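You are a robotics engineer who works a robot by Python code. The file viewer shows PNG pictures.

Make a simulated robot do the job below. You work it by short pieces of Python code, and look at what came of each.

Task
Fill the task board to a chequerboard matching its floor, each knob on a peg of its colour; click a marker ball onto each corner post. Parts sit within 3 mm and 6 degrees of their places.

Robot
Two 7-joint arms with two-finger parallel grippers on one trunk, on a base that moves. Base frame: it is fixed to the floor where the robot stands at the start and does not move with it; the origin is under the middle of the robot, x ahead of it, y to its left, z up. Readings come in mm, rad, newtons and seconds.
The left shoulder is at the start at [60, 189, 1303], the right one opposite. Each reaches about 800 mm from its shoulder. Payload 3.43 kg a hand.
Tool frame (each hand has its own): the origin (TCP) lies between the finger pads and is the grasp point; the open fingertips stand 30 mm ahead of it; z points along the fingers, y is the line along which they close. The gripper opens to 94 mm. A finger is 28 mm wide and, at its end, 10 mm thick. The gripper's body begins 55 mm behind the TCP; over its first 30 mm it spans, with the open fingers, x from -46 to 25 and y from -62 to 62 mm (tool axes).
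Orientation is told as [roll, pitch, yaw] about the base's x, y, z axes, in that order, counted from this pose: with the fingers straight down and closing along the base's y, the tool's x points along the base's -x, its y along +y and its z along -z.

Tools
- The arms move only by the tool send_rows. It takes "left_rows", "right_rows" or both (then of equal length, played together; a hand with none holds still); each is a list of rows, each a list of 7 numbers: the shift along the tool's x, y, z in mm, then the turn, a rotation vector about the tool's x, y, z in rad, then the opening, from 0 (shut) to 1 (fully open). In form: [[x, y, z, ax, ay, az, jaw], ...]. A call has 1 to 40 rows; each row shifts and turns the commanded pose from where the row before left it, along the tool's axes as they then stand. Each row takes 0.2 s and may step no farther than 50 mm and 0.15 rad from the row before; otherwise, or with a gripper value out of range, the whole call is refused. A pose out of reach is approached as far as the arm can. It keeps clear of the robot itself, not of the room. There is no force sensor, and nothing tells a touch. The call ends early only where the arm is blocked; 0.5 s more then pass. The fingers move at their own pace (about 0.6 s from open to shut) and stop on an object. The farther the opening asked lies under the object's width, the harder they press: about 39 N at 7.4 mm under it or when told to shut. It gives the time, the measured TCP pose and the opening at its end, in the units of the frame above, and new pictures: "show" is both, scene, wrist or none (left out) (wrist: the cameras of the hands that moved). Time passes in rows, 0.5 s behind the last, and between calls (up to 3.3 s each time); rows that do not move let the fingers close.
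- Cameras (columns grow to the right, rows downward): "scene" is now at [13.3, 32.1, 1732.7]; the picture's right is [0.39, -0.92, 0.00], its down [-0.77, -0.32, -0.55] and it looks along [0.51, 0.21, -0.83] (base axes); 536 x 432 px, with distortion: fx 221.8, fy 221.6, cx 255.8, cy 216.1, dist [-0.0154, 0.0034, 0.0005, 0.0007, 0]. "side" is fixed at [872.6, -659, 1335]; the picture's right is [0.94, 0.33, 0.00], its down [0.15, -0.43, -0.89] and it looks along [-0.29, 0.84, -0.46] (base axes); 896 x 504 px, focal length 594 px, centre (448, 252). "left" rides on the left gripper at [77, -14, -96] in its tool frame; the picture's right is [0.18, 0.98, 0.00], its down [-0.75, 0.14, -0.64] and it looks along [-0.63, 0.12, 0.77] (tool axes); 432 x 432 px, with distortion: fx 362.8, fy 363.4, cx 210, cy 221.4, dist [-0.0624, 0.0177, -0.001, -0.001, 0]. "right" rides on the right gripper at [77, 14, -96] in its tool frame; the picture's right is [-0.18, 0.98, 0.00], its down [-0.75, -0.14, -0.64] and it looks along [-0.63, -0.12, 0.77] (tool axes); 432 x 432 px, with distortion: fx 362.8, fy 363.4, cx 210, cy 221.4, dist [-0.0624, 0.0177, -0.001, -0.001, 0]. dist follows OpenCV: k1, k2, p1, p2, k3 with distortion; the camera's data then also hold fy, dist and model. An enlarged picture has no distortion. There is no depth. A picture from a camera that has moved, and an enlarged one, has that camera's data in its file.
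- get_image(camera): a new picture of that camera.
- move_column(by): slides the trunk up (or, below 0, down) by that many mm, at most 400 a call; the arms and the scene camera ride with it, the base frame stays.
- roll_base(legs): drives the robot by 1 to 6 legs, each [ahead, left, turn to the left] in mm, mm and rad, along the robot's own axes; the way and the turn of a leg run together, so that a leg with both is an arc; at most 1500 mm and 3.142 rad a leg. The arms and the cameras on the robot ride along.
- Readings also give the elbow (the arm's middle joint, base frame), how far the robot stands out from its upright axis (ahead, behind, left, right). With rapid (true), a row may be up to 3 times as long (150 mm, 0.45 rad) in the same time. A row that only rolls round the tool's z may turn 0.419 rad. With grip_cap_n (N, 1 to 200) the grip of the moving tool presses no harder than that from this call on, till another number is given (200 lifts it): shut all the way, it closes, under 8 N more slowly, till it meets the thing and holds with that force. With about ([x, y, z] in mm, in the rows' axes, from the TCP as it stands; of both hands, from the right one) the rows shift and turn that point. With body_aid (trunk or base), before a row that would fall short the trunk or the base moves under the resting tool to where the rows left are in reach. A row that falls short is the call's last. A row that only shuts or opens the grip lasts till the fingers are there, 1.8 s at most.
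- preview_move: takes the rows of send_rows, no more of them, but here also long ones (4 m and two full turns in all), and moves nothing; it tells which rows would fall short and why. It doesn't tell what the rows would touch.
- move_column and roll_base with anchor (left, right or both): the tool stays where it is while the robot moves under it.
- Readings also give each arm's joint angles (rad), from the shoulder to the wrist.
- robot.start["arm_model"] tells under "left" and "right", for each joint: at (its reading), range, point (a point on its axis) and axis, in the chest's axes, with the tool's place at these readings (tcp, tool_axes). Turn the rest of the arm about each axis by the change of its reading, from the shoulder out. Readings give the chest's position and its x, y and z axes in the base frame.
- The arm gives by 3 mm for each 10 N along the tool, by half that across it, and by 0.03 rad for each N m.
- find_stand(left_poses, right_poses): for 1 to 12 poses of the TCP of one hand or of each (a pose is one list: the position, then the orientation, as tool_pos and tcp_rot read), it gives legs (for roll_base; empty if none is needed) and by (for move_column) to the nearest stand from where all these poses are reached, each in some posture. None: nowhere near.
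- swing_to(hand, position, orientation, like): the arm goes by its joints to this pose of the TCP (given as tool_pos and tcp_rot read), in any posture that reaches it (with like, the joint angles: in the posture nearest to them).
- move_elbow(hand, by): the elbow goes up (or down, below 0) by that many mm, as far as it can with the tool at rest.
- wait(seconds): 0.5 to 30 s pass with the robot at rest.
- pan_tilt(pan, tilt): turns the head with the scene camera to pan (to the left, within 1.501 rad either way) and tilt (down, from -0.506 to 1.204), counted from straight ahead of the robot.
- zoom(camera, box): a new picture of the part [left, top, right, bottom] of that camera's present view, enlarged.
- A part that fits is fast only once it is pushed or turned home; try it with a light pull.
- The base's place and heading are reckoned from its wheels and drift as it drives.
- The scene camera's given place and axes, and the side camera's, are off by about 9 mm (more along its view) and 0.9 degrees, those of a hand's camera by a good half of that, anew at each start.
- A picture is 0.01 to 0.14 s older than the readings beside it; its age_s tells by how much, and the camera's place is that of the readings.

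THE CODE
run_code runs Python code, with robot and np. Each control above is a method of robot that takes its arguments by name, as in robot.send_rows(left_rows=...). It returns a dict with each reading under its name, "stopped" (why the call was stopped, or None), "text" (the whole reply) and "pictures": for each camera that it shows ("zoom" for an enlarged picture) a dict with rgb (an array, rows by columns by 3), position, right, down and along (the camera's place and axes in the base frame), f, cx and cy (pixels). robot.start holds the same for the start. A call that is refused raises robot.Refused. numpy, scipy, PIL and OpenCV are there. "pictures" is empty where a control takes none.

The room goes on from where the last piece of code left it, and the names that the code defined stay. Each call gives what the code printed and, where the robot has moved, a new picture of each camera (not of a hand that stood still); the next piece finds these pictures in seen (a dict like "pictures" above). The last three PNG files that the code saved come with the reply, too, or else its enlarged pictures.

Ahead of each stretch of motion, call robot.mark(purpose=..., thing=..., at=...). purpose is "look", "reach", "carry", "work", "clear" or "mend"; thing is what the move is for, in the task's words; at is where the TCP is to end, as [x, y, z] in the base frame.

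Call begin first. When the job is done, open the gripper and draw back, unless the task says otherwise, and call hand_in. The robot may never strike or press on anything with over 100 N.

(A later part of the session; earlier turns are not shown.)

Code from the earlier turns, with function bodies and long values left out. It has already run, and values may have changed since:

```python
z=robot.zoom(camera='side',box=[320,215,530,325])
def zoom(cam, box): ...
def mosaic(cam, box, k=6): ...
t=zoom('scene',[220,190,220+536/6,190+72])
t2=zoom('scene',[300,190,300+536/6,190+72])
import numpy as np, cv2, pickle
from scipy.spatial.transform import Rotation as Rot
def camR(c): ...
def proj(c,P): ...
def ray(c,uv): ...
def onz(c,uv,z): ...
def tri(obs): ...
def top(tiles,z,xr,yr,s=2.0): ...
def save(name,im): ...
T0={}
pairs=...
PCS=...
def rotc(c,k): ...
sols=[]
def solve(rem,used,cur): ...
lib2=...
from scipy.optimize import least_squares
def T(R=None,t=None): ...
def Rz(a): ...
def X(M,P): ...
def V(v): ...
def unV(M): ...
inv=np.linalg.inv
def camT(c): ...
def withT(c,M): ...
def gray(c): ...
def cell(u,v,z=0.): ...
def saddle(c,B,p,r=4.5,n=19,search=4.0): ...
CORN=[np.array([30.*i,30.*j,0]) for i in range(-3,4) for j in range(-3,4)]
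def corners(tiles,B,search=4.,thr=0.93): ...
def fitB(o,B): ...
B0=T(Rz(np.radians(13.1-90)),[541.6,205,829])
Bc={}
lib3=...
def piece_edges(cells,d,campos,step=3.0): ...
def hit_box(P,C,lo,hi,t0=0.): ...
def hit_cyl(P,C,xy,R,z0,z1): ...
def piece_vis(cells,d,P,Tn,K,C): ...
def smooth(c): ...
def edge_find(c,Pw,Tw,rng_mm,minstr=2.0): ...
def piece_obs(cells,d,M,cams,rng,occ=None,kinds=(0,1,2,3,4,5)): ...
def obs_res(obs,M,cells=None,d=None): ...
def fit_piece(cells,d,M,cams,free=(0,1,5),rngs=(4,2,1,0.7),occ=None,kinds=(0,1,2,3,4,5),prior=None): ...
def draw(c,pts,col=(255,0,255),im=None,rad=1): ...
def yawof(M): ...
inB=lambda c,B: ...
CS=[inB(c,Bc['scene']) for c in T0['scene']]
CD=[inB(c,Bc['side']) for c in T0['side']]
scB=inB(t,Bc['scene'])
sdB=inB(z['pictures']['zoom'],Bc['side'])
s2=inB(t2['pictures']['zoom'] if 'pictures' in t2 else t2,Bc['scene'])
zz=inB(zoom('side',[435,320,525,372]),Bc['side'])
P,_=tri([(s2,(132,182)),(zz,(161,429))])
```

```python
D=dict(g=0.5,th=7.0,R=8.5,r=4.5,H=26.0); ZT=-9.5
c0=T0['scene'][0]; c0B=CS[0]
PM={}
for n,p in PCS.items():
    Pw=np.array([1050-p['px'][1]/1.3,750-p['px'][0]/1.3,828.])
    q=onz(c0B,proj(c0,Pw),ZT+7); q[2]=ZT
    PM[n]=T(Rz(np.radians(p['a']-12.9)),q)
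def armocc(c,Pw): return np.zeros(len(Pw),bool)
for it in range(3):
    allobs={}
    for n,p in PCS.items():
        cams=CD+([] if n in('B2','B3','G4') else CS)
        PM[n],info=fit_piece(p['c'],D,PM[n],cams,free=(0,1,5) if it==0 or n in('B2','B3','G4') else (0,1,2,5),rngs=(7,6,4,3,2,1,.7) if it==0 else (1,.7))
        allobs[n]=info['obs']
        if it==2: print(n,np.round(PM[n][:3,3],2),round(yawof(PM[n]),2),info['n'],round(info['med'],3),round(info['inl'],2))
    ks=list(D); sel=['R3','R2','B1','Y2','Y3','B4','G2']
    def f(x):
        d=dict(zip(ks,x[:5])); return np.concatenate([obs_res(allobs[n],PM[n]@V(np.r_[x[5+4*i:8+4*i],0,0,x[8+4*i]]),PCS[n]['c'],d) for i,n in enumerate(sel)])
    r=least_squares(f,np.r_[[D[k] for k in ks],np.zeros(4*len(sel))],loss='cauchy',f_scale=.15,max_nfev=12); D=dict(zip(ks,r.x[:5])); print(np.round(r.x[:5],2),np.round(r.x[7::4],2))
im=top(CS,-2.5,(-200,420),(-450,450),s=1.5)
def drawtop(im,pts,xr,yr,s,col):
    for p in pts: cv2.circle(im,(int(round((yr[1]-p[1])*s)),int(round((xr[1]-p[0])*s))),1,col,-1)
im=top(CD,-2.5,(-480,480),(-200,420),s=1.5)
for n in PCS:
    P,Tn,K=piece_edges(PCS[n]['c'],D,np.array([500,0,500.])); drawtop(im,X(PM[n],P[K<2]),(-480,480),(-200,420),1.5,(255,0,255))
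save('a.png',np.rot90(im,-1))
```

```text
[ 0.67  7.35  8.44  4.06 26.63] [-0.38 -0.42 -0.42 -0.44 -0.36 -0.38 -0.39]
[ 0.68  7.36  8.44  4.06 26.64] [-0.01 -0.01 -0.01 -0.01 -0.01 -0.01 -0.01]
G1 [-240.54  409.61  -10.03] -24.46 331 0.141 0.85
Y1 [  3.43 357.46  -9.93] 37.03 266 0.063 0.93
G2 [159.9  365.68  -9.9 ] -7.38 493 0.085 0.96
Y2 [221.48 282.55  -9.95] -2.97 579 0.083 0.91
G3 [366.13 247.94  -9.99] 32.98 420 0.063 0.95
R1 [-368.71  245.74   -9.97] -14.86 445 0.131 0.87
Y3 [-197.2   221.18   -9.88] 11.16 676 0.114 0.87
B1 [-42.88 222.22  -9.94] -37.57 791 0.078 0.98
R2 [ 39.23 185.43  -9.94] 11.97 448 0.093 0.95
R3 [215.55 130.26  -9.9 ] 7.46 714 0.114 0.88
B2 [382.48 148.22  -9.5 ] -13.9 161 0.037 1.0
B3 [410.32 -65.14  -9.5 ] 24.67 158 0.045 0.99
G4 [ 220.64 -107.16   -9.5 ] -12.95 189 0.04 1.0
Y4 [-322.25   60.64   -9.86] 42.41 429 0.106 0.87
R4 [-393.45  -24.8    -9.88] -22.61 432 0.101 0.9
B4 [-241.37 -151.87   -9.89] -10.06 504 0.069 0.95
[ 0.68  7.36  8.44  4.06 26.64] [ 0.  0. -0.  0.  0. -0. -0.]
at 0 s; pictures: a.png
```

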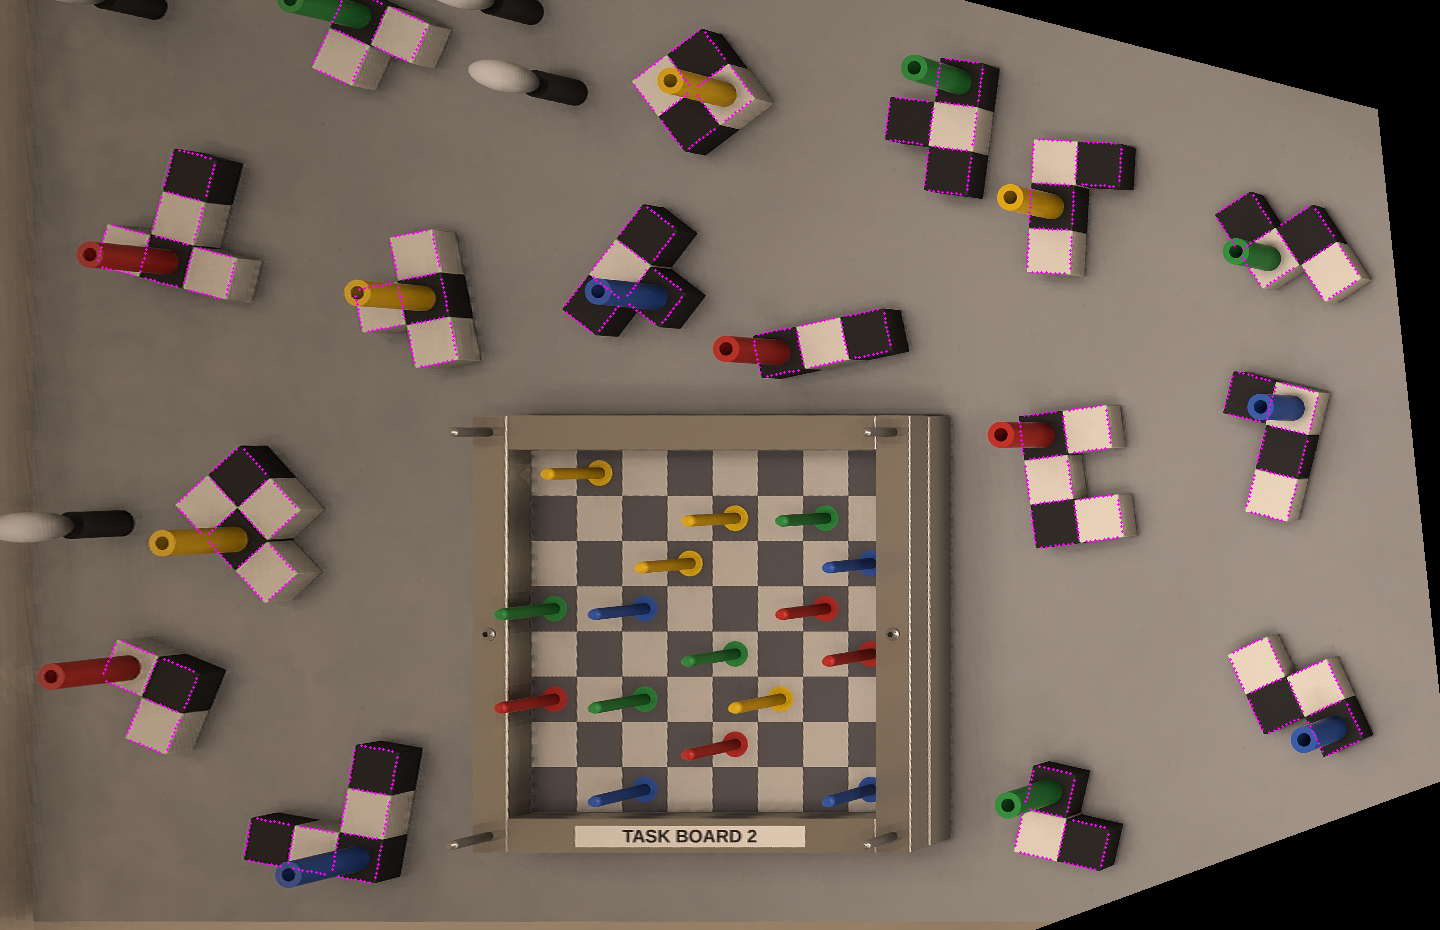

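```python
save('a.png',zoom('side',[0,150,400,504])['rgb'])
save('b.png',zoom('scene',[120,215,440,432])['rgb'])
fz=zoom('side',[120,20,400,190]); save('c.png',fz['rgb'])
Bw=T(Rz(np.radians(-76.9)),[541.5,206.3,831])
for n in PCS:
    p=X(Bw,PM[n][:3,3]+[0,0,42]); h='left' if PM[n][0,3]<20 else 'right'
    r=robot.find_stand(**{h+'_poses':[list(p)+[0,0,0.23]]}); print(n,h,np.round(p),{k:v for k,v in r.items() if k in('legs','by')})
print(r['text'])
```

```text
G1 left [886. 533. 863.] {'legs': [[375.0, 225.0, 0.0]], 'by': -200.0}
Y1 left [890. 284. 863.] {'legs': [[375.0, 75.0, 0.0]], 'by': -100.0}
G2 right [934. 133. 863.] {'legs': [[375.0, 225.0, 0.0], [0.0, 0.0, 0.262]], 'by': -100.0}
Y2 right [867.  55. 863.] {'legs': [[375.0, 150.0, 0.0]], 'by': -100.0}
G3 right [866. -94. 863.] {'legs': [[375.0, 75.0, 0.0]], 'by': -100.0}
R1 left [697. 621. 863.] {'legs': [[300.0, 225.0, 0.0]], 'by': 0.0}
Y3 left [712. 448. 863.] {'legs': [[300.0, 75.0, 0.0]], 'by': 0.0}
B1 left [748. 298. 863.] {'legs': [[300.0, 0.0, 0.0]], 'by': 0.0}
R2 right [731. 210. 863.] {'legs': [[300.0, 225.0, 0.0]], 'by': 0.0}
R3 right [717.  26. 863.] {'legs': [[225.0, 75.0, 0.0]], 'by': -100.0}
B2 right [ 773. -133.  864.] {'legs': [[300.0, 75.0, 0.0]], 'by': 0.0}
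B3 right [ 571. -208.  864.] {'legs': [[75.0, 0.0, 0.0]], 'by': -100.0}
G4 right [487. -33. 864.] {'legs': [], 'by': -100.0}
Y4 left [528. 534. 863.] {'legs': [[150.0, 75.0, 0.0]], 'by': 0.0}
R4 left [428. 584. 863.] {'legs': [[75.0, 75.0, 0.0]], 'by': -100.0}
B4 left [339. 407. 863.] {'legs': [], 'by': 0.0}
legs: []
by: 0.0
at 0 s; pictures: scene, side, a.png, b.png, c.png
```

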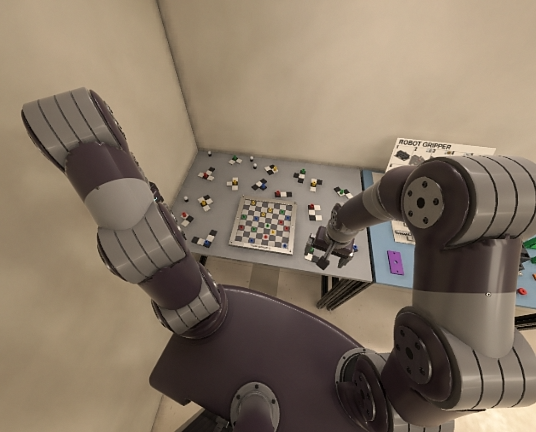

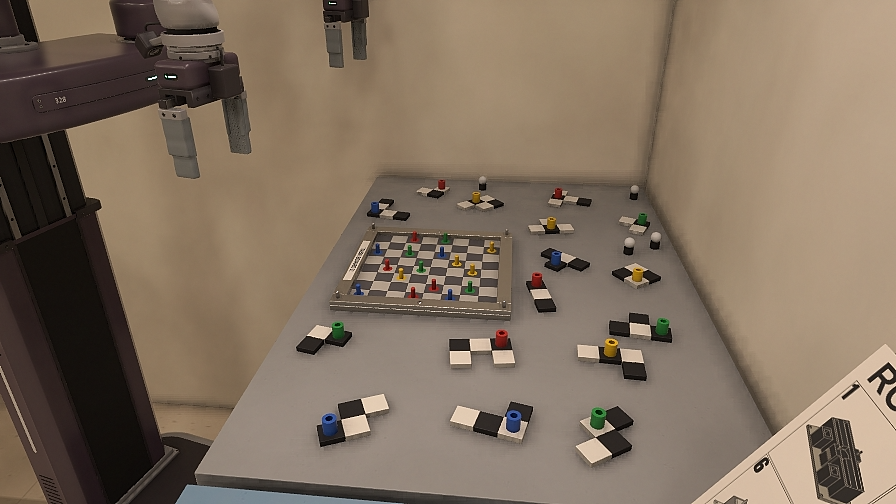

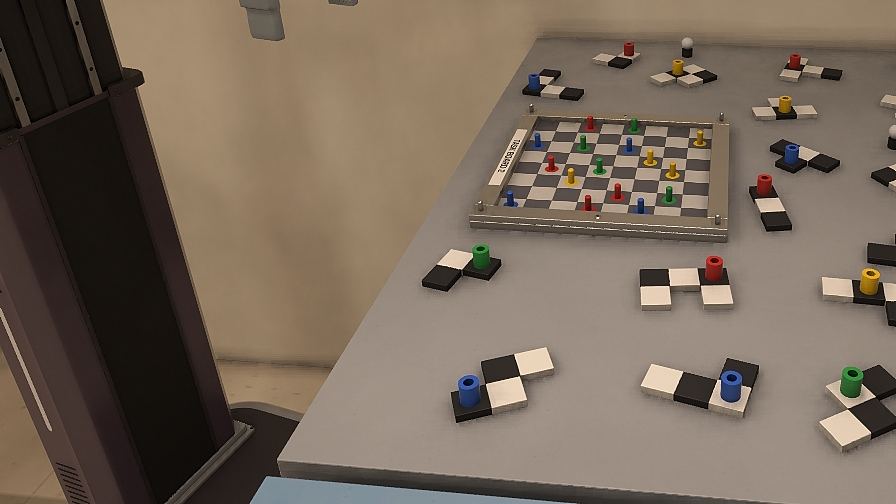

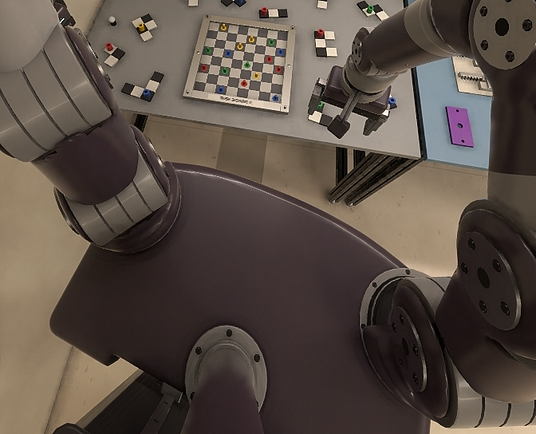

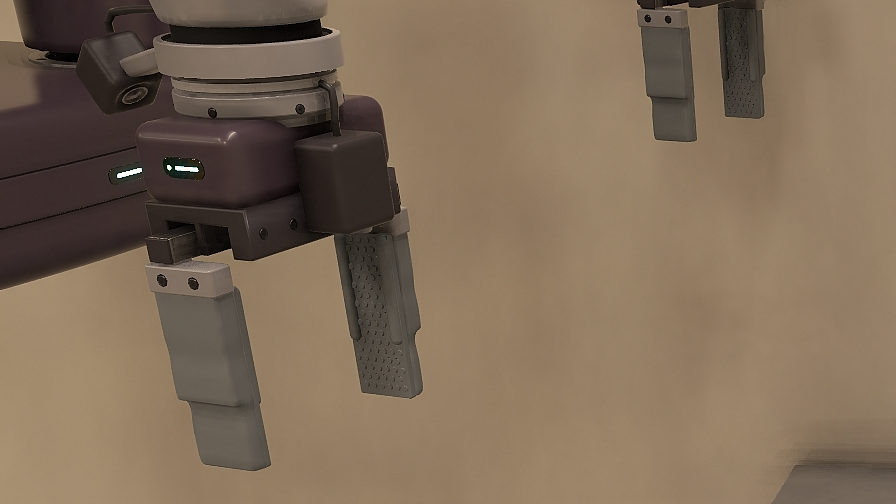

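```python
za=zoom('side',[0,150,400,504]); zb=zoom('scene',[120,215,440,432])
def sym(c,a,b):
    da,db=ray(c,a),ray(c,b); C=c['position']
    def f(t):
        A=C+da*t[0]; Bq=C+db*t[1]; return [A[0]-Bq[0],A[2]-Bq[2],A[1]+Bq[1]]
    r=least_squares(f,[1000,1000]); return np.round([C+da*r.x[0],C+db*r.x[1]]),np.round(r.fun)
print('column',sym(za,(22,137),(135,85)))
for h in (100,150,200,250,300): print('base',h,np.round(onz(za,[(232,404),(270,404),(300,414),(250,428),(172,503)],h)).tolist())
zbB=inB(zb,Bc['scene']); zaB=inB(za,Bc['side'])
print('table edge',np.round(onz(zaB,[(280,461),(540,37)],-10)), np.round(onz(zbB,[(420,157),(130,111)],-10)))
print('legs feet',np.round(onz(zbB,[(333,202),(350,206),(138,128)],-831)))
sB=inB(robot.start['pictures']['side'],Bc['side'])
print('back corner/wall',np.round(onz(sB,[(652,184),(775,435),(380,176)],-10)))
cB=inB(robot.start['pictures']['scene'],Bc['scene'])
print('left wall/floor',np.round(onz(cB,[(160,400),(153,430)],-831)))
BALL={}
def px_top(px,tile,tileB): 
    return proj(tile,np.array([1050-px[1]/1.3,750-px[0]/1.3,828.]))
for n,a,b in [('M1',(141,675),(108,714)),('M2',(63,215),(30,252)),('M3',(394,143),(362,178)),('M4',(449,205),(417,240))]:
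    P,e=tri([(CS[0],px_top(a,T0['scene'][0],0)),(CD[0],px_top(b,T0['side'][0],0))]); BALL[n]=P; print(n,np.round(P,1),np.round(e,2))
print('robot in board',np.round(X(inv(Bw),[0,0,0])))
save('a.png',zoom('scene',[285,250,385,330])['rgb'])
save('b.png',zoom('right',[0,0,432,200])['rgb'])
save('c.png',zoom('left',[0,0,432,200])['rgb'])
```

```text
column (array([[-70., -78., 905.],
       [-71.,  78., 907.]]), array([ 1., -1., -0.]))
base 100 [[-314.0, 275.0, 100.0], [-242.0, 300.0, 100.0], [-167.0, 297.0, 100.0], [-234.0, 235.0, 100.0], [-239.0, 48.0, 100.0]]
base 150 [[-266.0, 237.0, 150.0], [-197.0, 261.0, 150.0], [-125.0, 258.0, 150.0], [-190.0, 199.0, 150.0], [-194.0, 20.0, 150.0]]
base 200 [[-218.0, 199.0, 200.0], [-152.0, 222.0, 200.0], [-83.0, 220.0, 200.0], [-145.0, 162.0, 200.0], [-149.0, -9.0, 200.0]]
base 250 [[-170.0, 161.0, 250.0], [-107.0, 183.0, 250.0], [-41.0, 181.0, 250.0], [-100.0, 126.0, 250.0], [-104.0, -38.0, 250.0]]
base 300 [[-122.0, 123.0, 300.0], [-62.0, 144.0, 300.0], [1.0, 142.0, 300.0], [-55.0, 90.0, 300.0], [-59.0, -66.0, 300.0]]
table edge [[ 481. -196.  -10.]
 [-483. -194.  -10.]] [[ 478. -199.  -10.]
 [-275. -203.  -10.]]
legs feet [[ 455. -156. -831.]
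 [ 529. -160. -831.]
 [-504.   29. -831.]]
back corner/wall [[-499.  482.  -10.]
 [ 353.  458.  -10.]
 [-483. -193.  -10.]]
left wall/floor [[-493. -857. -831.]
 [-479. -993. -831.]]
M1 [-417.5   70.4   13.2] [0.19 0.19]
M2 [-396.5  419.7   13. ] [0.05 0.05]
M3 [-141.4  416.4   12.9] [0.1 0.1]
M4 [-111.4  361.8   13. ] [0.06 0.06]
robot in board [  78. -574. -831.]
at 0 s; pictures: a.png, b.png, c.png
```

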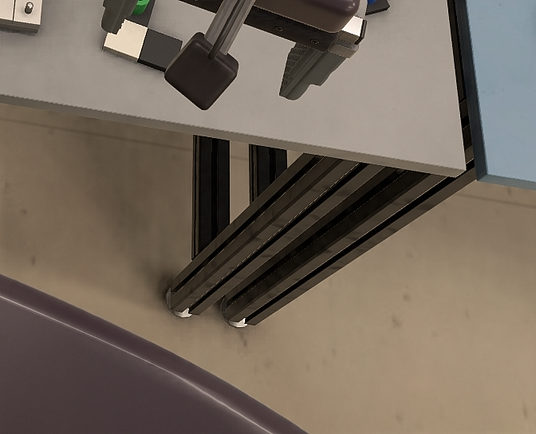

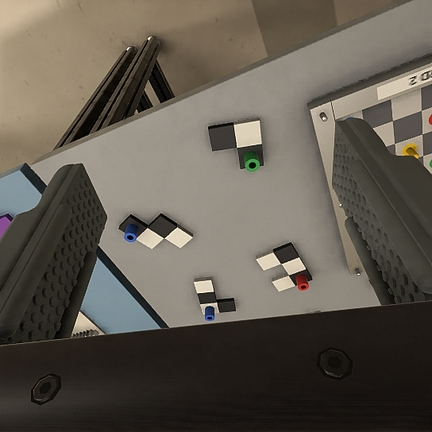

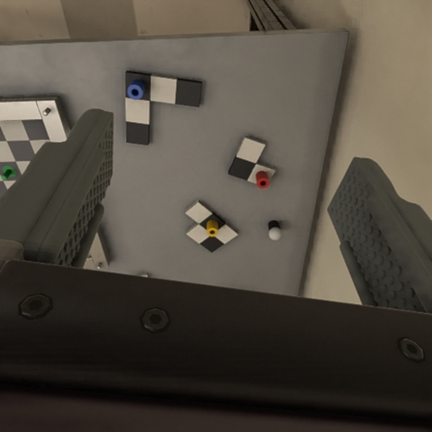

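```python
lib4 = r'''
R0=np.diag([-1.,1,-1])
def toolT(s,h): return T(Rot.from_euler('xyz',s[h+'_tcp_rot']).as_matrix()@R0,np.array(s[h+'_tool_pos'],float))
def downT(p,yaw): return T(Rz(yaw)@R0,np.array(p,float))
def rowof(A,B,jaw):
    return [float(x) for x in unV(inv(A)@B)]+[float(jaw)]
def rows_of(A,Ts,jaws):
    out=[]
    for Bq,j in zip(Ts,jaws): out.append(rowof(A,Bq,j)); A=Bq
    return out
'''
open('lib4.py','w').write(lib4); exec(lib4)
S=robot.start
A=toolT(S,'left')
r=robot.preview_move(left_rows=rows_of(A,[downT([300,100,970],0),downT([150,50,970],0)],[1,1])); print({k:v for k,v in r.items() if k!='pictures'})
r=robot.preview_move(left_rows=rows_of(A,[downT([500,200,970],0),downT([750,200,970],0)],[1,1])); print(r['text'])
r=robot.preview_move(left_rows=rows_of(A,[downT([500,200,970],0)],[1,1])); print(r['text'])
c=robot.start['pictures']['scene']
for h in (1170,1200): print('chest front',h,np.round(onz(c,[(225,284),(270,294),(310,310),(350,338)],h)).tolist())
c=robot.start['pictures']['side']
for p in [(170,0,1200),(170,0,1100),(150,-100,1100),(0,-270,1100),(0,-270,1200),(60,-270,1130)]: print(p,np.round(proj(c,p)))
save('a.png',zoom('side',[0,0,300,170])['rgb'])
```

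```text
{'stopped': None, 'text': "left hand would fall short: row 2 (row 2: the arm would meet the robot's body; short by 51.0 mm and 0.0 rad; no clear posture reaches the last pose from here; it does with the base -100.0 mm ahead and 0.0 to the left; it does with the tool turned by [0.367, 0.367, 0.0] rad about the base axes; with body_aid the robot looks for a place from which the rows are in reach)", 'left hand would fall short': "row 2 (row 2: the arm would meet the robot's body; short by 51.0 mm and 0.0 rad; no clear posture reaches the last pose from here; it does with the base -100.0 mm ahead and 0.0 to the left; it does with the tool turned by [0.367, 0.367, 0.0] rad about the base axes; with body_aid the robot looks for a place from which the rows are in reach)"}
left hand would fall short: row 2 (row 2: joint 6 at its end (1 is at the shoulder); short by 125.0 mm and 0.0 rad; no clear posture reaches the last pose from here; it does with the base 200.0 mm ahead and 0.0 to the left; with body_aid the robot looks for a place from which the rows are in reach)
every row is in reach
chest front 1170 [[137.0, 168.0, 1170.0], [158.0, 54.0, 1170.0], [160.0, -47.0, 1170.0], [137.0, -145.0, 1170.0]]
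chest front 1200 [[130.0, 161.0, 1200.0], [150.0, 53.0, 1200.0], [152.0, -43.0, 1200.0], [130.0, -136.0, 1200.0]]
(170, 0, 1200) [125.  57.]
(170, 0, 1100) [142. 129.]
(150, -100, 1100) [ 73. 147.]
(0, -270, 1100) [-152.  175.]
(0, -270, 1200) [-194.   88.]
(60, -270, 1130) [-129.  155.]
at 0 s; pictures: scene, side, a.png
```

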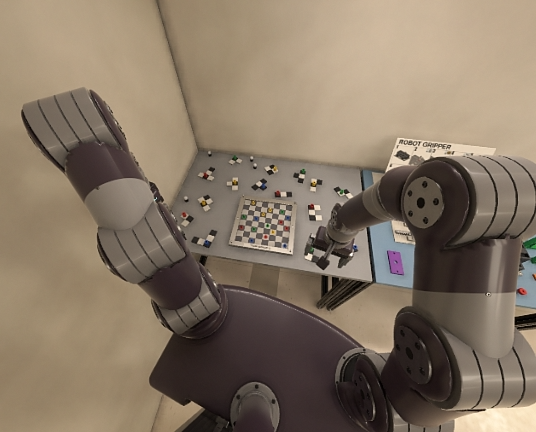

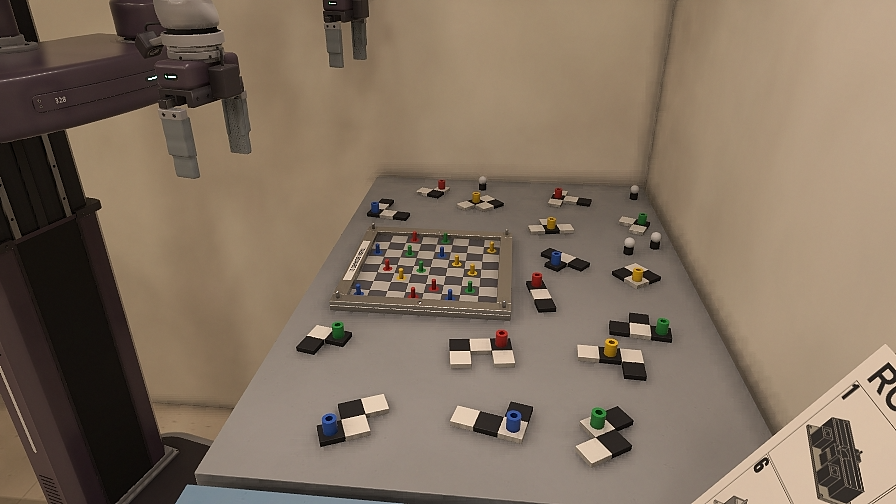

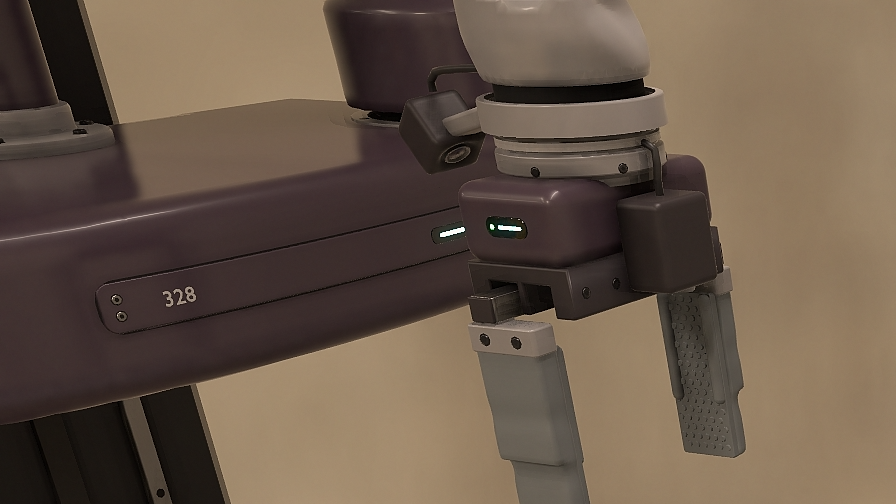

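```python
import re,time
def short(h,A,Ts):
    r=robot.preview_move(**{h+'_rows':rows_of(A,Ts,[1]*len(Ts))})
    m=re.search(r'row (\d+): (.*?); short by ([\d.]+) mm',r['text'])
    return (0,'',0.) if m is None else (int(m.group(1)),m.group(2),float(m.group(3)))
t0=time.time()
for zz_ in (860,910,960,1010,1060):
    print(zz_,'far',short('left',A,[downT([500,190,zz_],0),downT([700,190,zz_],0)]))
    for yaw in (0,-90,90):
        o=[]
        for y in (-100,0,100,190,280):
            s=short('left',A,[downT([400,y,zz_],np.radians(yaw)),downT([100,y,zz_],np.radians(yaw))]); o.append((y,s[0],round(100+s[2])))
        print('   ',yaw,o)
print(time.time()-t0)
```

```text
860 far (2, 'joint 6 at its end (1 is at the shoulder)', 95.0)
    0 [(-100, 1, 267), (0, 1, 141), (100, 2, 182), (190, 2, 162), (280, 0, 100)]
    -90 [(-100, 1, 267), (0, 1, 141), (100, 2, 179), (190, 2, 168), (280, 0, 100)]
    90 [(-100, 1, 267), (0, 1, 141), (100, 2, 176), (190, 2, 169), (280, 0, 100)]
910 far (2, 'joint 6 at its end (1 is at the shoulder)', 82.0)
    0 [(-100, 1, 262), (0, 1, 138), (100, 2, 199), (190, 2, 197), (280, 0, 100)]
    -90 [(-100, 1, 262), (0, 1, 140), (100, 2, 202), (190, 2, 202), (280, 0, 100)]
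    90 [(-100, 1, 262), (0, 1, 138), (100, 2, 201), (190, 2, 201), (280, 0, 100)]
960 far (2, 'joint 6 at its end (1 is at the shoulder)', 75.0)
    0 [(-100, 1, 256), (0, 1, 135), (100, 2, 199), (190, 2, 198), (280, 0, 100)]
    -90 [(-100, 1, 256), (0, 1, 136), (100, 2, 202), (190, 2, 202), (280, 0, 100)]
    90 [(-100, 1, 256), (0, 1, 135), (100, 2, 201), (190, 2, 201), (280, 0, 100)]
1010 far (2, 'joint 6 at its end (1 is at the shoulder)', 78.0)
    0 [(-100, 1, 247), (0, 1, 135), (100, 2, 267), (190, 2, 267), (280, 2, 119)]
    -90 [(-100, 1, 247), (0, 1, 135), (100, 2, 211), (190, 2, 211), (280, 2, 118)]
    90 [(-100, 1, 247), (0, 1, 135), (100, 2, 211), (190, 2, 211), (280, 2, 166)]
1060 far (2, 'joint 6 at its end (1 is at the shoulder)', 88.0)
    0 [(-100, 1, 232), (0, 1, 127), (100, 2, 267), (190, 2, 267), (280, 2, 176)]
    -90 [(-100, 1, 232), (0, 1, 127), (100, 2, 226), (190, 2, 226), (280, 2, 118)]
    90 [(-100, 1, 232), (0, 1, 127), (100, 2, 226), (190, 2, 226), (280, 2, 166)]
52.62527918815613
at 0 s; pictures: scene, side
```

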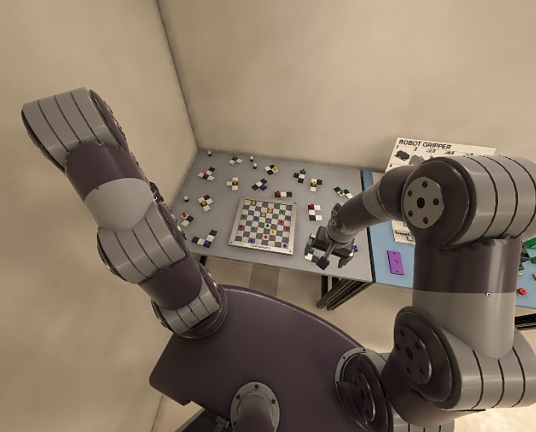

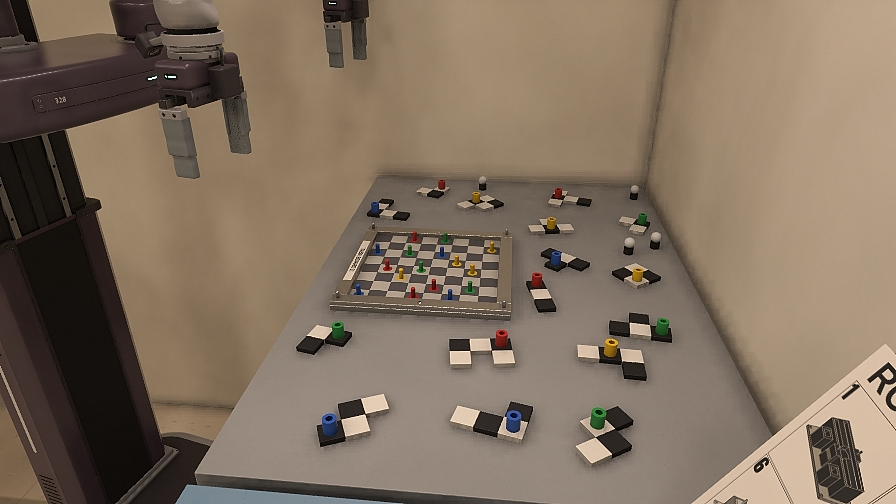

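```python
ZT=-9.93
for n,p in PCS.items():
    PM[n][2,3]=ZT
    PM[n],info=fit_piece(p['c'],D,PM[n],CD+([] if n in('B2','B3','G4') else CS),rngs=(1,.7))
lib5 = r'''
def grip_occ(Tt,w):
    """occlusion by a gripper whose tool frame is Tt (same frame as the points), opening w"""
    Ti=inv(Tt); m=1.5
    boxes=[((-14-m,w/2-m,-60),(14+m,w/2+10+m,30+m)),((-14-m,-w/2-10-m,-60),(14+m,-w/2+m,30+m)),
           ((-16-m,w/2-m,-60),(16+m,w/2+15+m,0+m)),((-16-m,-w/2-15-m,-60),(16+m,-w/2+m,0+m)),
           ((-48,-66,-130),(27,66,-53)),((-50,-50,-330),(50,50,-125))]
    def occ(c,Pw):
        P=X(Ti,Pw); C=X(Ti,c['position']); o=np.zeros(len(P),bool)
        for lo,hi in boxes: o|=hit_box(P,C,np.array(lo,float),np.array(hi,float))
        if np.linalg.norm(C)>250: o|=hit_box(P,C,np.array([50.,-35,-135]),np.array([105.,35,-80]))
        return o
    return occ
def fit_cam(tiles,Tc,objs,occ=None,rngs=(4,2,1,.6),use_board=True,Bm=np.eye(4),cover=None,verbose=False):
    """pose Tc of a camera (tiles share it) in the board frame, from known pieces objs=[(cells,M)] and chequer corners"""
    for rng in rngs:
        cs=[withT(c,Tc) for c in tiles]; ob=[]
        for cells,M in objs:
            for o in piece_obs(cells,D,M,cs,rng,occ): ob.append((o['c'],X(M,o['P']),o['uv'],o['n'],o['sc']))
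        co=[]
        if use_board:
            for c in cs:
                h,w=c['rgb'].shape[:2]; uv=proj(c,X(Bm,np.array(CORN)))
                for p,u in zip(CORN,uv):
                    if not(0<u[0]<w and 0<u[1]<h): continue
                    if cover is not None and cover(p): continue
                    if occ is not None and occ(c,X(Bm,p+np.array([[3,3,0],[3,-3,0],[-3,3,0],[-3,-3,0.]]))).any(): continue
                    q,s=saddle(c,Bm,p,r=3.5,search=max(1.,rng))
                    if q is not None and s>0.93: co.append((c,X(Bm,p),q,c['f']/((X(Bm,p)-c['position'])@c['along'])))
        ctr=np.mean([o[1].mean(0) for o in ob]+[o[1] for o in co],0); Tm=T(None,ctr)
        def mk(v): return Tm@V(v)@inv(Tm)
        def f(v):
            G=mk(v); r=[((proj(c,X(G,P))-uv)*n).sum(1)/sc for c,P,uv,n,sc in ob]
            r+=[3*(proj(c,X(G,P))-uv)/sc for c,P,uv,sc in co]
            return np.concatenate(r+[v*np.array([.02,.02,.02,2,2,2])])
        r=least_squares(f,np.zeros(6),loss='cauchy',f_scale=max(.15,rng/5),x_scale=[1,1,1,.01,.01,.01]); Tc=inv(mk(r.x))@Tc
        if verbose: print(rng,len(r.fun),len(co),round(float(np.median(np.abs(r.fun))),3),np.round(r.x,3))
    return Tc,dict(n=len(r.fun),nc=len(co),med=round(float(np.median(np.abs(r.fun))),3))
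'''
open('lib5.py','w').write(lib5); exec(lib5)
# wall corner
zs=inB(zoom('side',[600,0,760,190]),Bc['side']); zc=inB(zoom('scene',[130,60,260,165]),Bc['scene'])
save('a.png',zs['rgb']); save('b.png',zc['rgb'])
HE0={}; TC0={}
for h in ('left','right'):
    Tt=toolT(S,h); HE0[h]=inv(Tt)@camT(T0[h][0]); print(h,np.round(HE0[h],3))
    Tc=inv(Bw)@camT(T0[h][0])
    for it in range(2):
        Tc,info=fit_cam(T0[h],Tc,[(PCS[n]['c'],PM[n]) for n in PCS],occ=grip_occ(Tc@inv(HE0[h]),94),rngs=(10,8,6,4,3) if it==0 else (3,2,1,.6),verbose=True)
    TC0[h]=Tc; Bh=camT(T0[h][0])@inv(Tc); print(h,np.round(Bh[:3,3],2),np.round(Rot.from_matrix(Bh[:3,:3]).as_euler('xyz',degrees=True),3))
```

```text
left [[  0.183  -0.753  -0.633  77.807]
 [  0.983   0.14    0.118 -14.617]
 [  0.     -0.643   0.766 -97.238]
 [  0.      0.      0.      1.   ]]
10 765 0 1.861 [ -4.792   1.179 -12.042   0.049   0.081   0.024]
8 367 0 0.425 [-6.508 -4.046 11.405 -0.035 -0.065 -0.026]
6 724 0 0.213 [-0.757 -1.096  1.89  -0.01  -0.013 -0.004]
4 903 0 0.087 [-0.111 -0.33   0.521 -0.005 -0.    -0.001]
3 923 3 0.092 [ 0.014  0.027 -0.153  0.     0.002  0.   ]
3 929 2 0.091 [-0.008 -0.047  0.076 -0.    -0.    -0.   ]
2 988 3 0.093 [-0.009  0.    -0.021  0.     0.     0.   ]
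1 1016 3 0.081 [ 0.005 -0.108  0.236 -0.    -0.001 -0.001]
0.6 1015 3 0.081 [-0.003 -0.019  0.031 -0.    -0.    -0.   ]
left [532.4  214.36 829.63] [ -0.187   0.214 -77.315]
right [[-1.8500e-01 -7.5300e-01 -6.3100e-01  7.8467e+01]
 [ 9.8300e-01 -1.4200e-01 -1.1800e-01  1.4461e+01]
 [-1.0000e-03 -6.4200e-01  7.6600e-01 -9.7872e+01]
 [ 0.0000e+00  0.0000e+00  0.0000e+00  1.0000e+00]]
10 544 3 0.332 [-1.251 -6.449  5.18  -0.     0.    -0.011]
8 600 2 0.163 [ 0.015 -0.284  0.299 -0.002 -0.    -0.001]
6 652 3 0.119 [-0.029 -0.186  0.199 -0.002  0.     0.   ]
4 700 4 0.085 [-0.007 -0.122  0.08  -0.002  0.    -0.   ]
3 781 6 0.068 [-0.017 -0.021  0.015  0.    -0.    -0.   ]
3 703 9 0.073 [ 0.    -0.005  0.008 -0.     0.     0.   ]
2 723 9 0.065 [-0.001 -0.003  0.007  0.    -0.    -0.   ]
1 739 9 0.061 [0.006 0.011 0.002 0.    0.    0.   ]
0.6 736 9 0.062 [-0.001  0.004 -0.002  0.    -0.    -0.   ]
right [537.41 206.06 836.62] [-3.0500e-01  1.9000e-02 -7.7569e+01]
at 0 s; pictures: a.png, b.png
```

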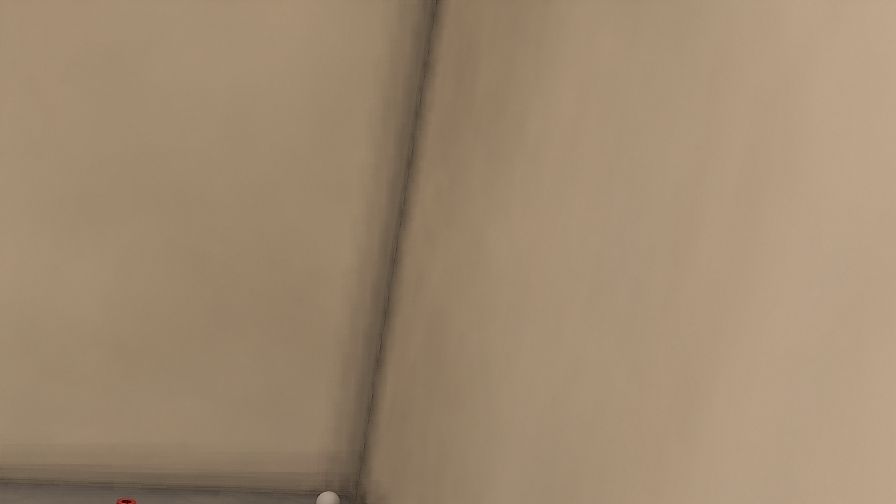

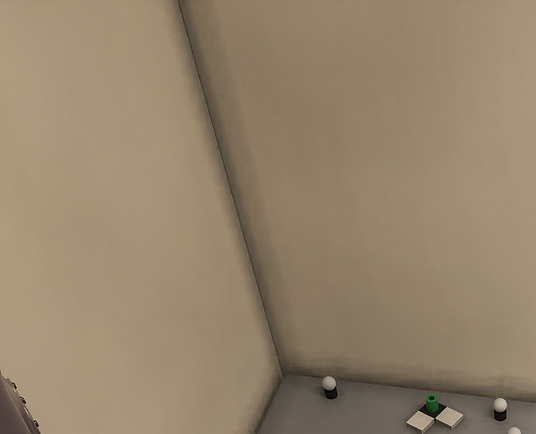

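```python
def vline(obs):
    A=[];b=[]
    for c,u1,u2 in obs:
        for u in (u1,u2):
            d=ray(c,u); n=np.array([d[1],-d[0]]); n/=np.linalg.norm(n); A.append(n); b.append(n@c['position'][:2])
    return np.linalg.lstsq(np.array(A),np.array(b),rcond=None)[:2]
print('wall corner',vline([(zs,(437,0),(360,480)),(zc,(178,0),(281,368))]))
def fingerwire(w):
    L=[]
    for sg in (1,-1):
        y0,y1=sg*w/2,sg*(w/2+10)
        cs=[(-14,y0),(14,y0),(14,y1),(-14,y1)]
        for i in range(4):
            a,b=cs[i],cs[(i+1)%4]
            L+= [np.linspace([*a,30],[*b,30],12),np.linspace([*a,30],[*a,5],12)]
    return np.concatenate(L)
def zoomat(cam,cref,Pb,half,Tc=None):
    """zoom round board point Pb; cref: the full picture with its pose in the board frame"""
    u=proj(cref,Pb); dep=(Pb-cref['position'])@cref['along']; W,H={'side':(896,504),'scene':(536,432)}.get(cam,(432,432))
    hh=max(half*cref['f']/dep,H/12); hw=hh*W/H
    x0=np.clip(u[0]-hw,0,max(0,W-2*hw)); y0=np.clip(u[1]-hh,0,max(0,H-2*hh))
    return withT(zoom(cam,[x0,y0,min(W,x0+2*hw),min(H,y0+2*hh)]),camT(cref))
FZ={}
for h in ('left','right'):
    Tt=TC0[h]@inv(HE0[h]); hB=withT(S['pictures'][h],TC0[h]); ims=[]
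    FZ[h]=[zoomat('side',sB,X(Tt,[0,0,20]),45),zoomat(h,hB,X(Tt,[0,52,20]),28),zoomat(h,hB,X(Tt,[0,-52,20]),28)]
    im=[draw(c,X(Tt,fingerwire(94)),rad=0.8) for c in FZ[h]]
    save(h+'.png',np.vstack([im[0],np.pad(np.hstack(im[1:]),((0,0),(0,32),(0,0)))]))
```

```text
wall corner (array([-489.65035797,  466.10207806]), array([0.46319078]))
at 0 s; pictures: left.png, right.png
```

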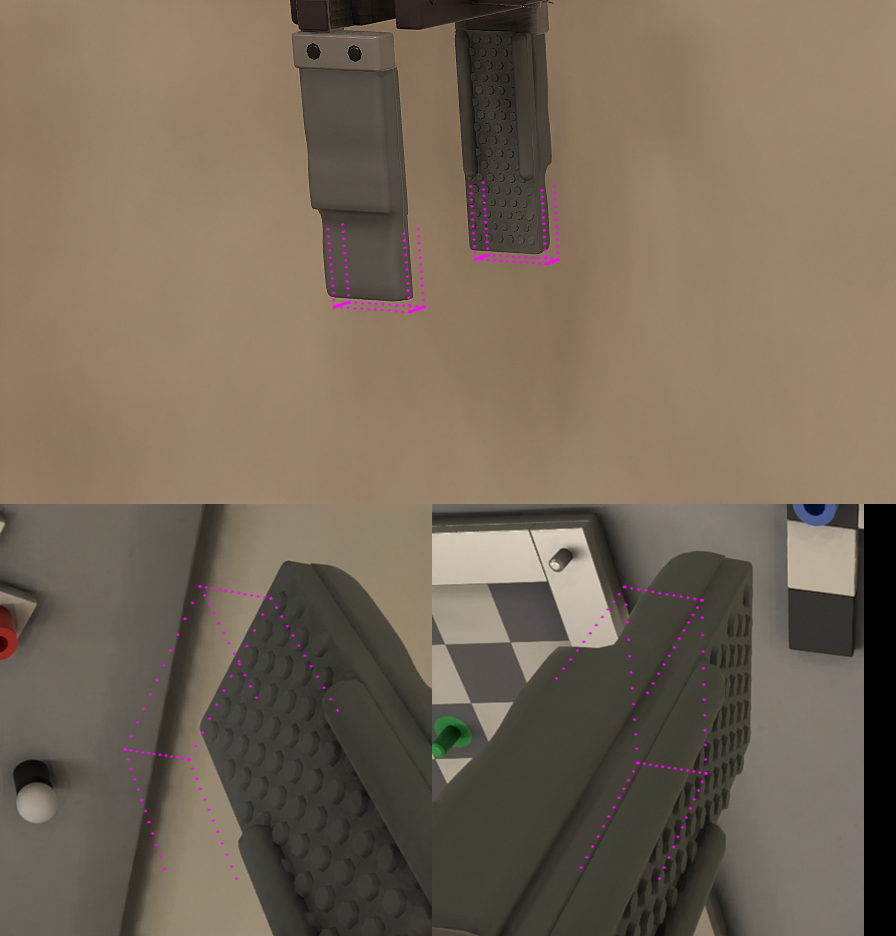

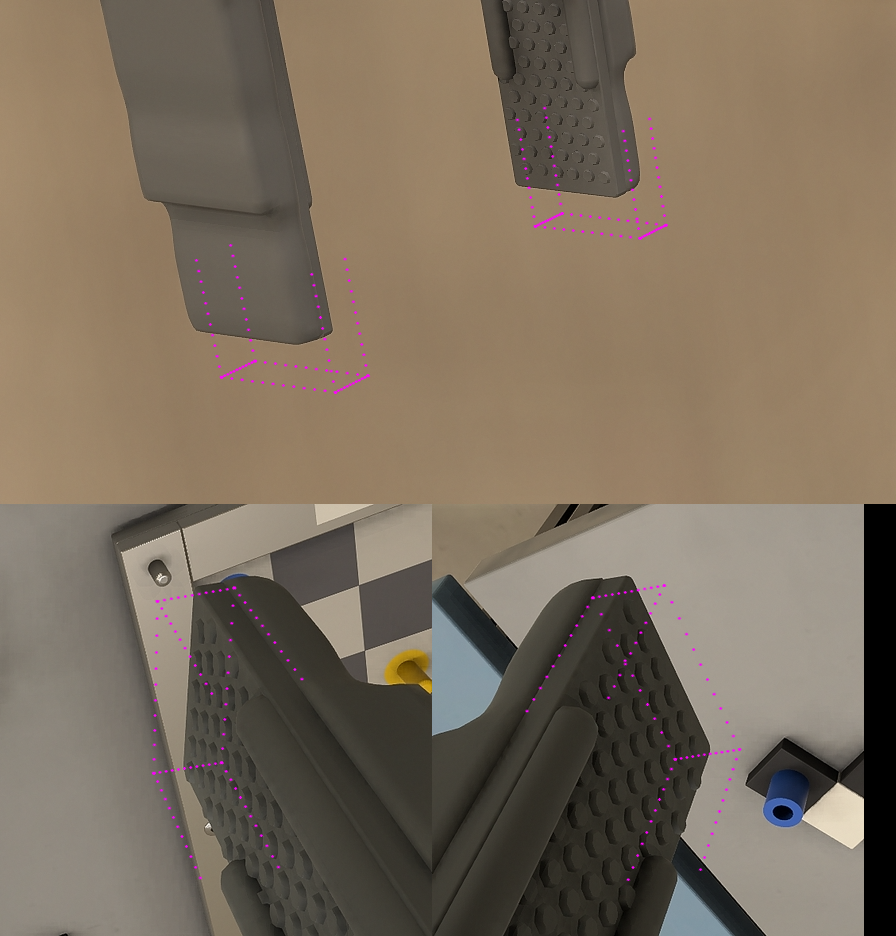

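```python
FO={'left':[(1,(1,1,0),(287,57)),(1,(-1,1,0),(200,221)),(2,(1,-1,0),(321,57)),(2,(-1,-1,0),(319,238)),(0,(1,1,0),(470,251)),(0,(-1,1,0),(541,254)),(0,(-1,-1,0),(413,298))],
    'right':[(1,(1,1,0),(194,79)),(1,(-1,1,0),(184,264)),(2,(1,-1,0),(198,71)),(2,(-1,-1,0),(278,243)),(0,(1,1,0),(517,186)),(0,(-1,1,0),(618,197)),(0,(-1,-1,0),(333,334))]}
def mkB(x): return T(Rz(x[3]),x[:3])
def f(x,ret=False):
    Bx=mkB(x[:4]); r=[]; out={}
    for i,h in enumerate(('left','right')):
        dl=x[6+6*i:12+6*i]; Tt=inv(Bx)@toolT(S,h)@V(dl); out[h]=Tt
        r.append(dl/np.array([.7,.7,.7,.003,.003,.003]))
        for k,s,uv in FO[h]:
            c=FZ[h][k]; P=X(Tt,[s[0]*x[4],s[1]*x[5],30]); r.append((proj(c,P)-uv)/c['f']*((P-c['position'])@c['along'])/0.4)
    return out if ret else np.concatenate(r)
r=least_squares(f,np.r_[541,206,831,np.radians(-76.9),14,47,np.zeros(12)],loss='soft_l1'); print(np.round(r.x,4),np.degrees(r.x[3])); print(np.round(r.fun,1))
Bw=mkB(r.x[:4]); TT=f(r.x,True); HE={h:inv(TT[h])@TC0[h] for h in TT}
for h in HE: print(h,np.round(HE[h][:3,3],2),np.round(np.degrees(unV(inv(HE0[h])@HE[h])[3:]),2))
```

```text
[ 5.420856e+02  2.071728e+02  8.300629e+02 -1.343200e+00  1.378820e+01
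  4.801050e+01  3.290000e-02 -1.495000e-01  3.388000e-01  9.000000e-04
 -3.000000e-04  7.000000e-04 -3.340000e-02  1.495000e-01 -3.387000e-01
 -2.000000e-04 -3.000000e-04 -1.000000e-04] -76.96180158863567
[ 0.  -0.2  0.5  0.3 -0.1  0.2  0.2 -0.2  0.3  0.9  0.1  0.5 -0.3  0.2
  0.2 -0.6 -1.5  0.7 -0.1  0.6 -0.   0.2 -0.5 -0.1 -0.1 -0.   0.3  0.5
 -0.  -0.  -0.1 -0.3  0.3  0.2 -0.6 -0.1  0.   0.7 -0.  -0. ]
left [ 71.32 -22.75 -95.85] [-0.19  0.13 -0.4 ]
right [ 73.1   12.29 -89.37] [-0.27  0.45 -0.4 ]
at 0 s; pictures: none, as the robot has not moved
```

```python
lib6 = r'''
def Ry(a): return Rot.from_rotvec([0,a,0]).as_matrix()
def handR(psi,lean=0.): return Rz(np.radians(90+psi))@R0@Ry(-np.radians(lean))
def psiof(M):
    y=M[:3,1]; return (np.degrees(np.arctan2(-y[0],y[1]))-90+180)%360-180
def arcpath(P0,P1,zc=None,z0=None,z1=None,via=()):
    """dense path: straight up to z0, rounded corners at height zc, straight down from z1. returns points and horizontal progress"""
    P0=np.array(P0,float);P1=np.array(P1,float)
    if zc is None: 
        s=np.linspace(0,1,200); return P0+(P1-P0)*s[:,None],s
    z0=max(P0[2],z0 if z0 is not None else -1e9); z1=max(P1[2],z1 if z1 is not None else -1e9)
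    L=np.linalg.norm((P1-P0)[:2]); s=np.linspace(0,1,400); u=s*s*(3-2*s)
    za=max(zc,z0); zb=max(zc,z1); e=min(0.5,np.clip(np.sqrt(90/max(L,1)/3),0.2,0.5))
    up=np.sin(np.clip(s/e,0,1)*np.pi/2); dn=np.sin(np.clip((1-s)/e,0,1)*np.pi/2)
    z=za+(zb-za)*u-(za-z0)*(1-up)-(zb-z1)*(1-dn)
    xy=P0[:2]+(P1-P0)[:2]*u[:,None]
    for b in via: xy=xy+np.array(b,float)*(4*u*(1-u))[:,None]
    pts=[np.c_[xy,z]]; pr=[u]
    if z0>P0[2]+1e-6: pts.insert(0,np.linspace(P0,[*P0[:2],z0],60)[:-1]); pr.insert(0,np.zeros(59))
    if z1>P1[2]+1e-6: pts.append(np.linspace([*P1[:2],z1],P1,60)[1:]); pr.append(np.ones(59))
    return np.concatenate(pts),np.concatenate(pr)
def plan(A,G,zc=None,z0=None,z1=None,turn=None,v=42.,w=0.14,acc=11.,vend=None,via=()):
    """tool poses, one per row, from A to G. turn: yaw change in degrees (sets the way round)"""
    pts,u=arcpath(A[:3,3],G[:3,3],zc,z0,z1,via)
    dp=(psiof(G)-psiof(A)+180)%360-180
    if turn is not None: dp+=360*round((turn-dp)/360)
    rest=Rot.from_matrix((Rz(np.radians(dp))@A[:3,:3]).T@G[:3,:3]).as_rotvec(); ang=np.hypot(np.radians(dp),np.linalg.norm(rest))
    ds=np.maximum(np.linalg.norm(np.diff(pts,axis=0),axis=1),np.diff(u)*ang/w*v)+1e-9; s=np.r_[0,np.cumsum(ds)]
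    sm=(s[1:]+s[:-1])/2; vel=np.minimum(v,np.minimum(np.sqrt(2*acc*sm),np.sqrt(2*(vend or acc)*(s[-1]-sm))))
    t=np.r_[0,np.cumsum(ds/vel)]; n=max(1,int(np.ceil(t[-1]))); tk=np.linspace(0,t[-1],n+1)[1:]
    uk=np.interp(tk,t,u); pk=np.stack([np.interp(tk,t,pts[:,i]) for i in range(3)],1)
    return [T(Rz(np.radians(dp)*a)@A[:3,:3]@Rot.from_rotvec(rest*a).as_matrix(),p) for a,p in zip(uk,pk)],uk
LOG=[]
def send(h,Ts,jaws,**kw):
    """Ts: commanded tool poses in the board frame"""
    global S
    jaws=np.broadcast_to(jaws,(len(Ts),)); rows=rows_of(CMD[h],Ts,jaws)
    for i in range(0,len(rows),40):
        S=robot.send_rows(**{h+'_rows':rows[i:i+40]},**kw)
        if S['stopped'] or 'short' in S['text']: print('!!',S['text']); break
    CMD[h]=Ts[-1]; JAW[h]=float(jaws[-1]); report(h,len(rows)); return S
def report(h,n=0):
    M=inv(Bw)@toolT(S,h); e=errof(M,CMD[h])
    print(f"t={S['time_s']} {h} rows={n} read-cmd {np.round(e[:3],2)} {np.round(e[3:],2)} grip {S[h+'_grip_width']} chest z {S['chest position'][2]}")
def errof(M,G): return np.r_[M[:3,3]-G[:3,3],np.degrees(Rot.from_matrix(M[:3,:3]@G[:3,:3].T).as_rotvec())]
def check(h,Ts,A=None):
    r=robot.preview_move(**{h+'_rows':rows_of(CMD[h] if A is None else A,Ts[:40],[JAW[h]]*len(Ts[:40]))}); ok='every row is in reach' in r['text']
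    if not ok: print(r['text'])
    return ok
def mark(purpose,thing,G): robot.mark(purpose=purpose,thing=thing,at=[round(float(x),1) for x in X(Bw,G[:3,3])])
def legto(xb,yb,head=0.):
    x,y,a=S['robot x, y, heading']; p=X(Bw,[xb,yb,0])[:2]-[x,y]; p=Rz(-a)[:2,:2]@p
    th=np.radians(yawof(Bw)+90+head)-a
    if abs(th)>1e-4: p=np.linalg.solve(np.array([[np.sin(th),-(1-np.cos(th))],[1-np.cos(th),np.sin(th)]])/th,p)
    return [float(p[0]),float(p[1]),float(th)]
'''
open('lib6.py','w').write(lib6); exec(lib6)
CMD={h:inv(Bw)@toolT(S,h) for h in ('left','right')}; JAW={'left':1.,'right':1.}
NAME={'G1':'green corner piece','Y1':'yellow square piece','G2':'green T piece','Y2':'yellow L piece','G3':'green S piece','R1':'red long T piece','Y3':'yellow T piece','B1':'blue T piece','R2':'red straight piece','R3':'red U piece','B2':'blue L piece','B3':'blue S piece','G4':'second green corner piece','Y4':'yellow P piece','R4':'red corner piece','B4':'blue V piece'}
G=inv(Bw)@downT([335,350,1100],np.radians(35))
Ts,u=plan(CMD['left'],G)
if check('left',Ts):
    mark('reach',NAME['R4']+' with its knob',G); send('left',Ts,1-0.62*u)
    leg=legto(20,-360); print(leg)
    robot.mark(purpose='reach',thing='pieces and task board (drive up to the table)',at=[round(float(x),1) for x in X(Bw,[77,-14,210])])
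    S=robot.roll_base(legs=[leg]); print(S['text'])
    if not S['stopped']:
        S=robot.move_column(by=-60); print(S['text'])
```

```text
t=2.9 left rows=8 read-cmd [ 0.37 -1.93  0.4 ] [0.31 0.   0.12] grip 36.1 chest z 1302.7
[206.5095812481802, 85.21028531183713, 0.22755949080660168]
time_s: 5.2
left_tool_pos: [446.2, 524.8, 1100.4]
left_tcp_rot: [-0.002, -0.002, 0.838]
left_grip_width: 36.1
left_joint angles: [0.531, 0.276, 0.508, 1.974, 0.003, 0.38, 0.079]
left_elbow: [348.4, 430.3, 1544.4]
right_tool_pos: [549.3, 132.9, 1112.4]
right_tcp_rot: [-0.002, 0.003, 0.229]
right_grip_width: 93.9
right_joint angles: [-0.431, 0.319, 0.361, 2.07, -0.002, 0.393, 0.433]
right_elbow: [440.2, 49.4, 1552.5]
trunk travel left (down, up): [-875.0, 115.0]
robot x, y, heading: [199.4, 110.1, 0.225]
stands out: [398.0, 259.0, 402.0, 274.0]
chest position: [203.0, 112.3, 1303.3]
chest axes: [[0.9742, 0.2258, -0.0015], [-0.2258, 0.9742, -0.0011], [0.0012, 0.0014, 1.0]]
head pan, tilt: [0.396, 0.984]
time_s: 6.5
left_tool_pos: [445.7, 524.9, 1040.0]
left_tcp_rot: [-0.002, -0.003, 0.838]
left_grip_width: 36.1
left_joint angles: [0.529, 0.274, 0.515, 1.965, 0.003, 0.384, 0.08]
left_elbow: [343.7, 432.6, 1483.8]
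right_tool_pos: [548.9, 131.5, 1053.1]
right_tcp_rot: [-0.002, 0.003, 0.229]
right_grip_width: 93.9
right_joint angles: [-0.429, 0.323, 0.358, 2.07, -0.002, 0.393, 0.431]
right_elbow: [442.0, 47.8, 1494.8]
trunk travel left (down, up): [-815.0, 175.0]
robot x, y, heading: [199.3, 110.0, 0.225]
stands out: [397.0, 260.0, 402.0, 275.0]
chest position: [201.7, 112.4, 1243.1]
chest axes: [[0.9742, 0.2258, -0.0008], [-0.2258, 0.9742, -0.0007], [0.0006, 0.0008, 1.0]]
head pan, tilt: [0.396, 0.984]
at 7 s; pictures: scene, right, left, side
```

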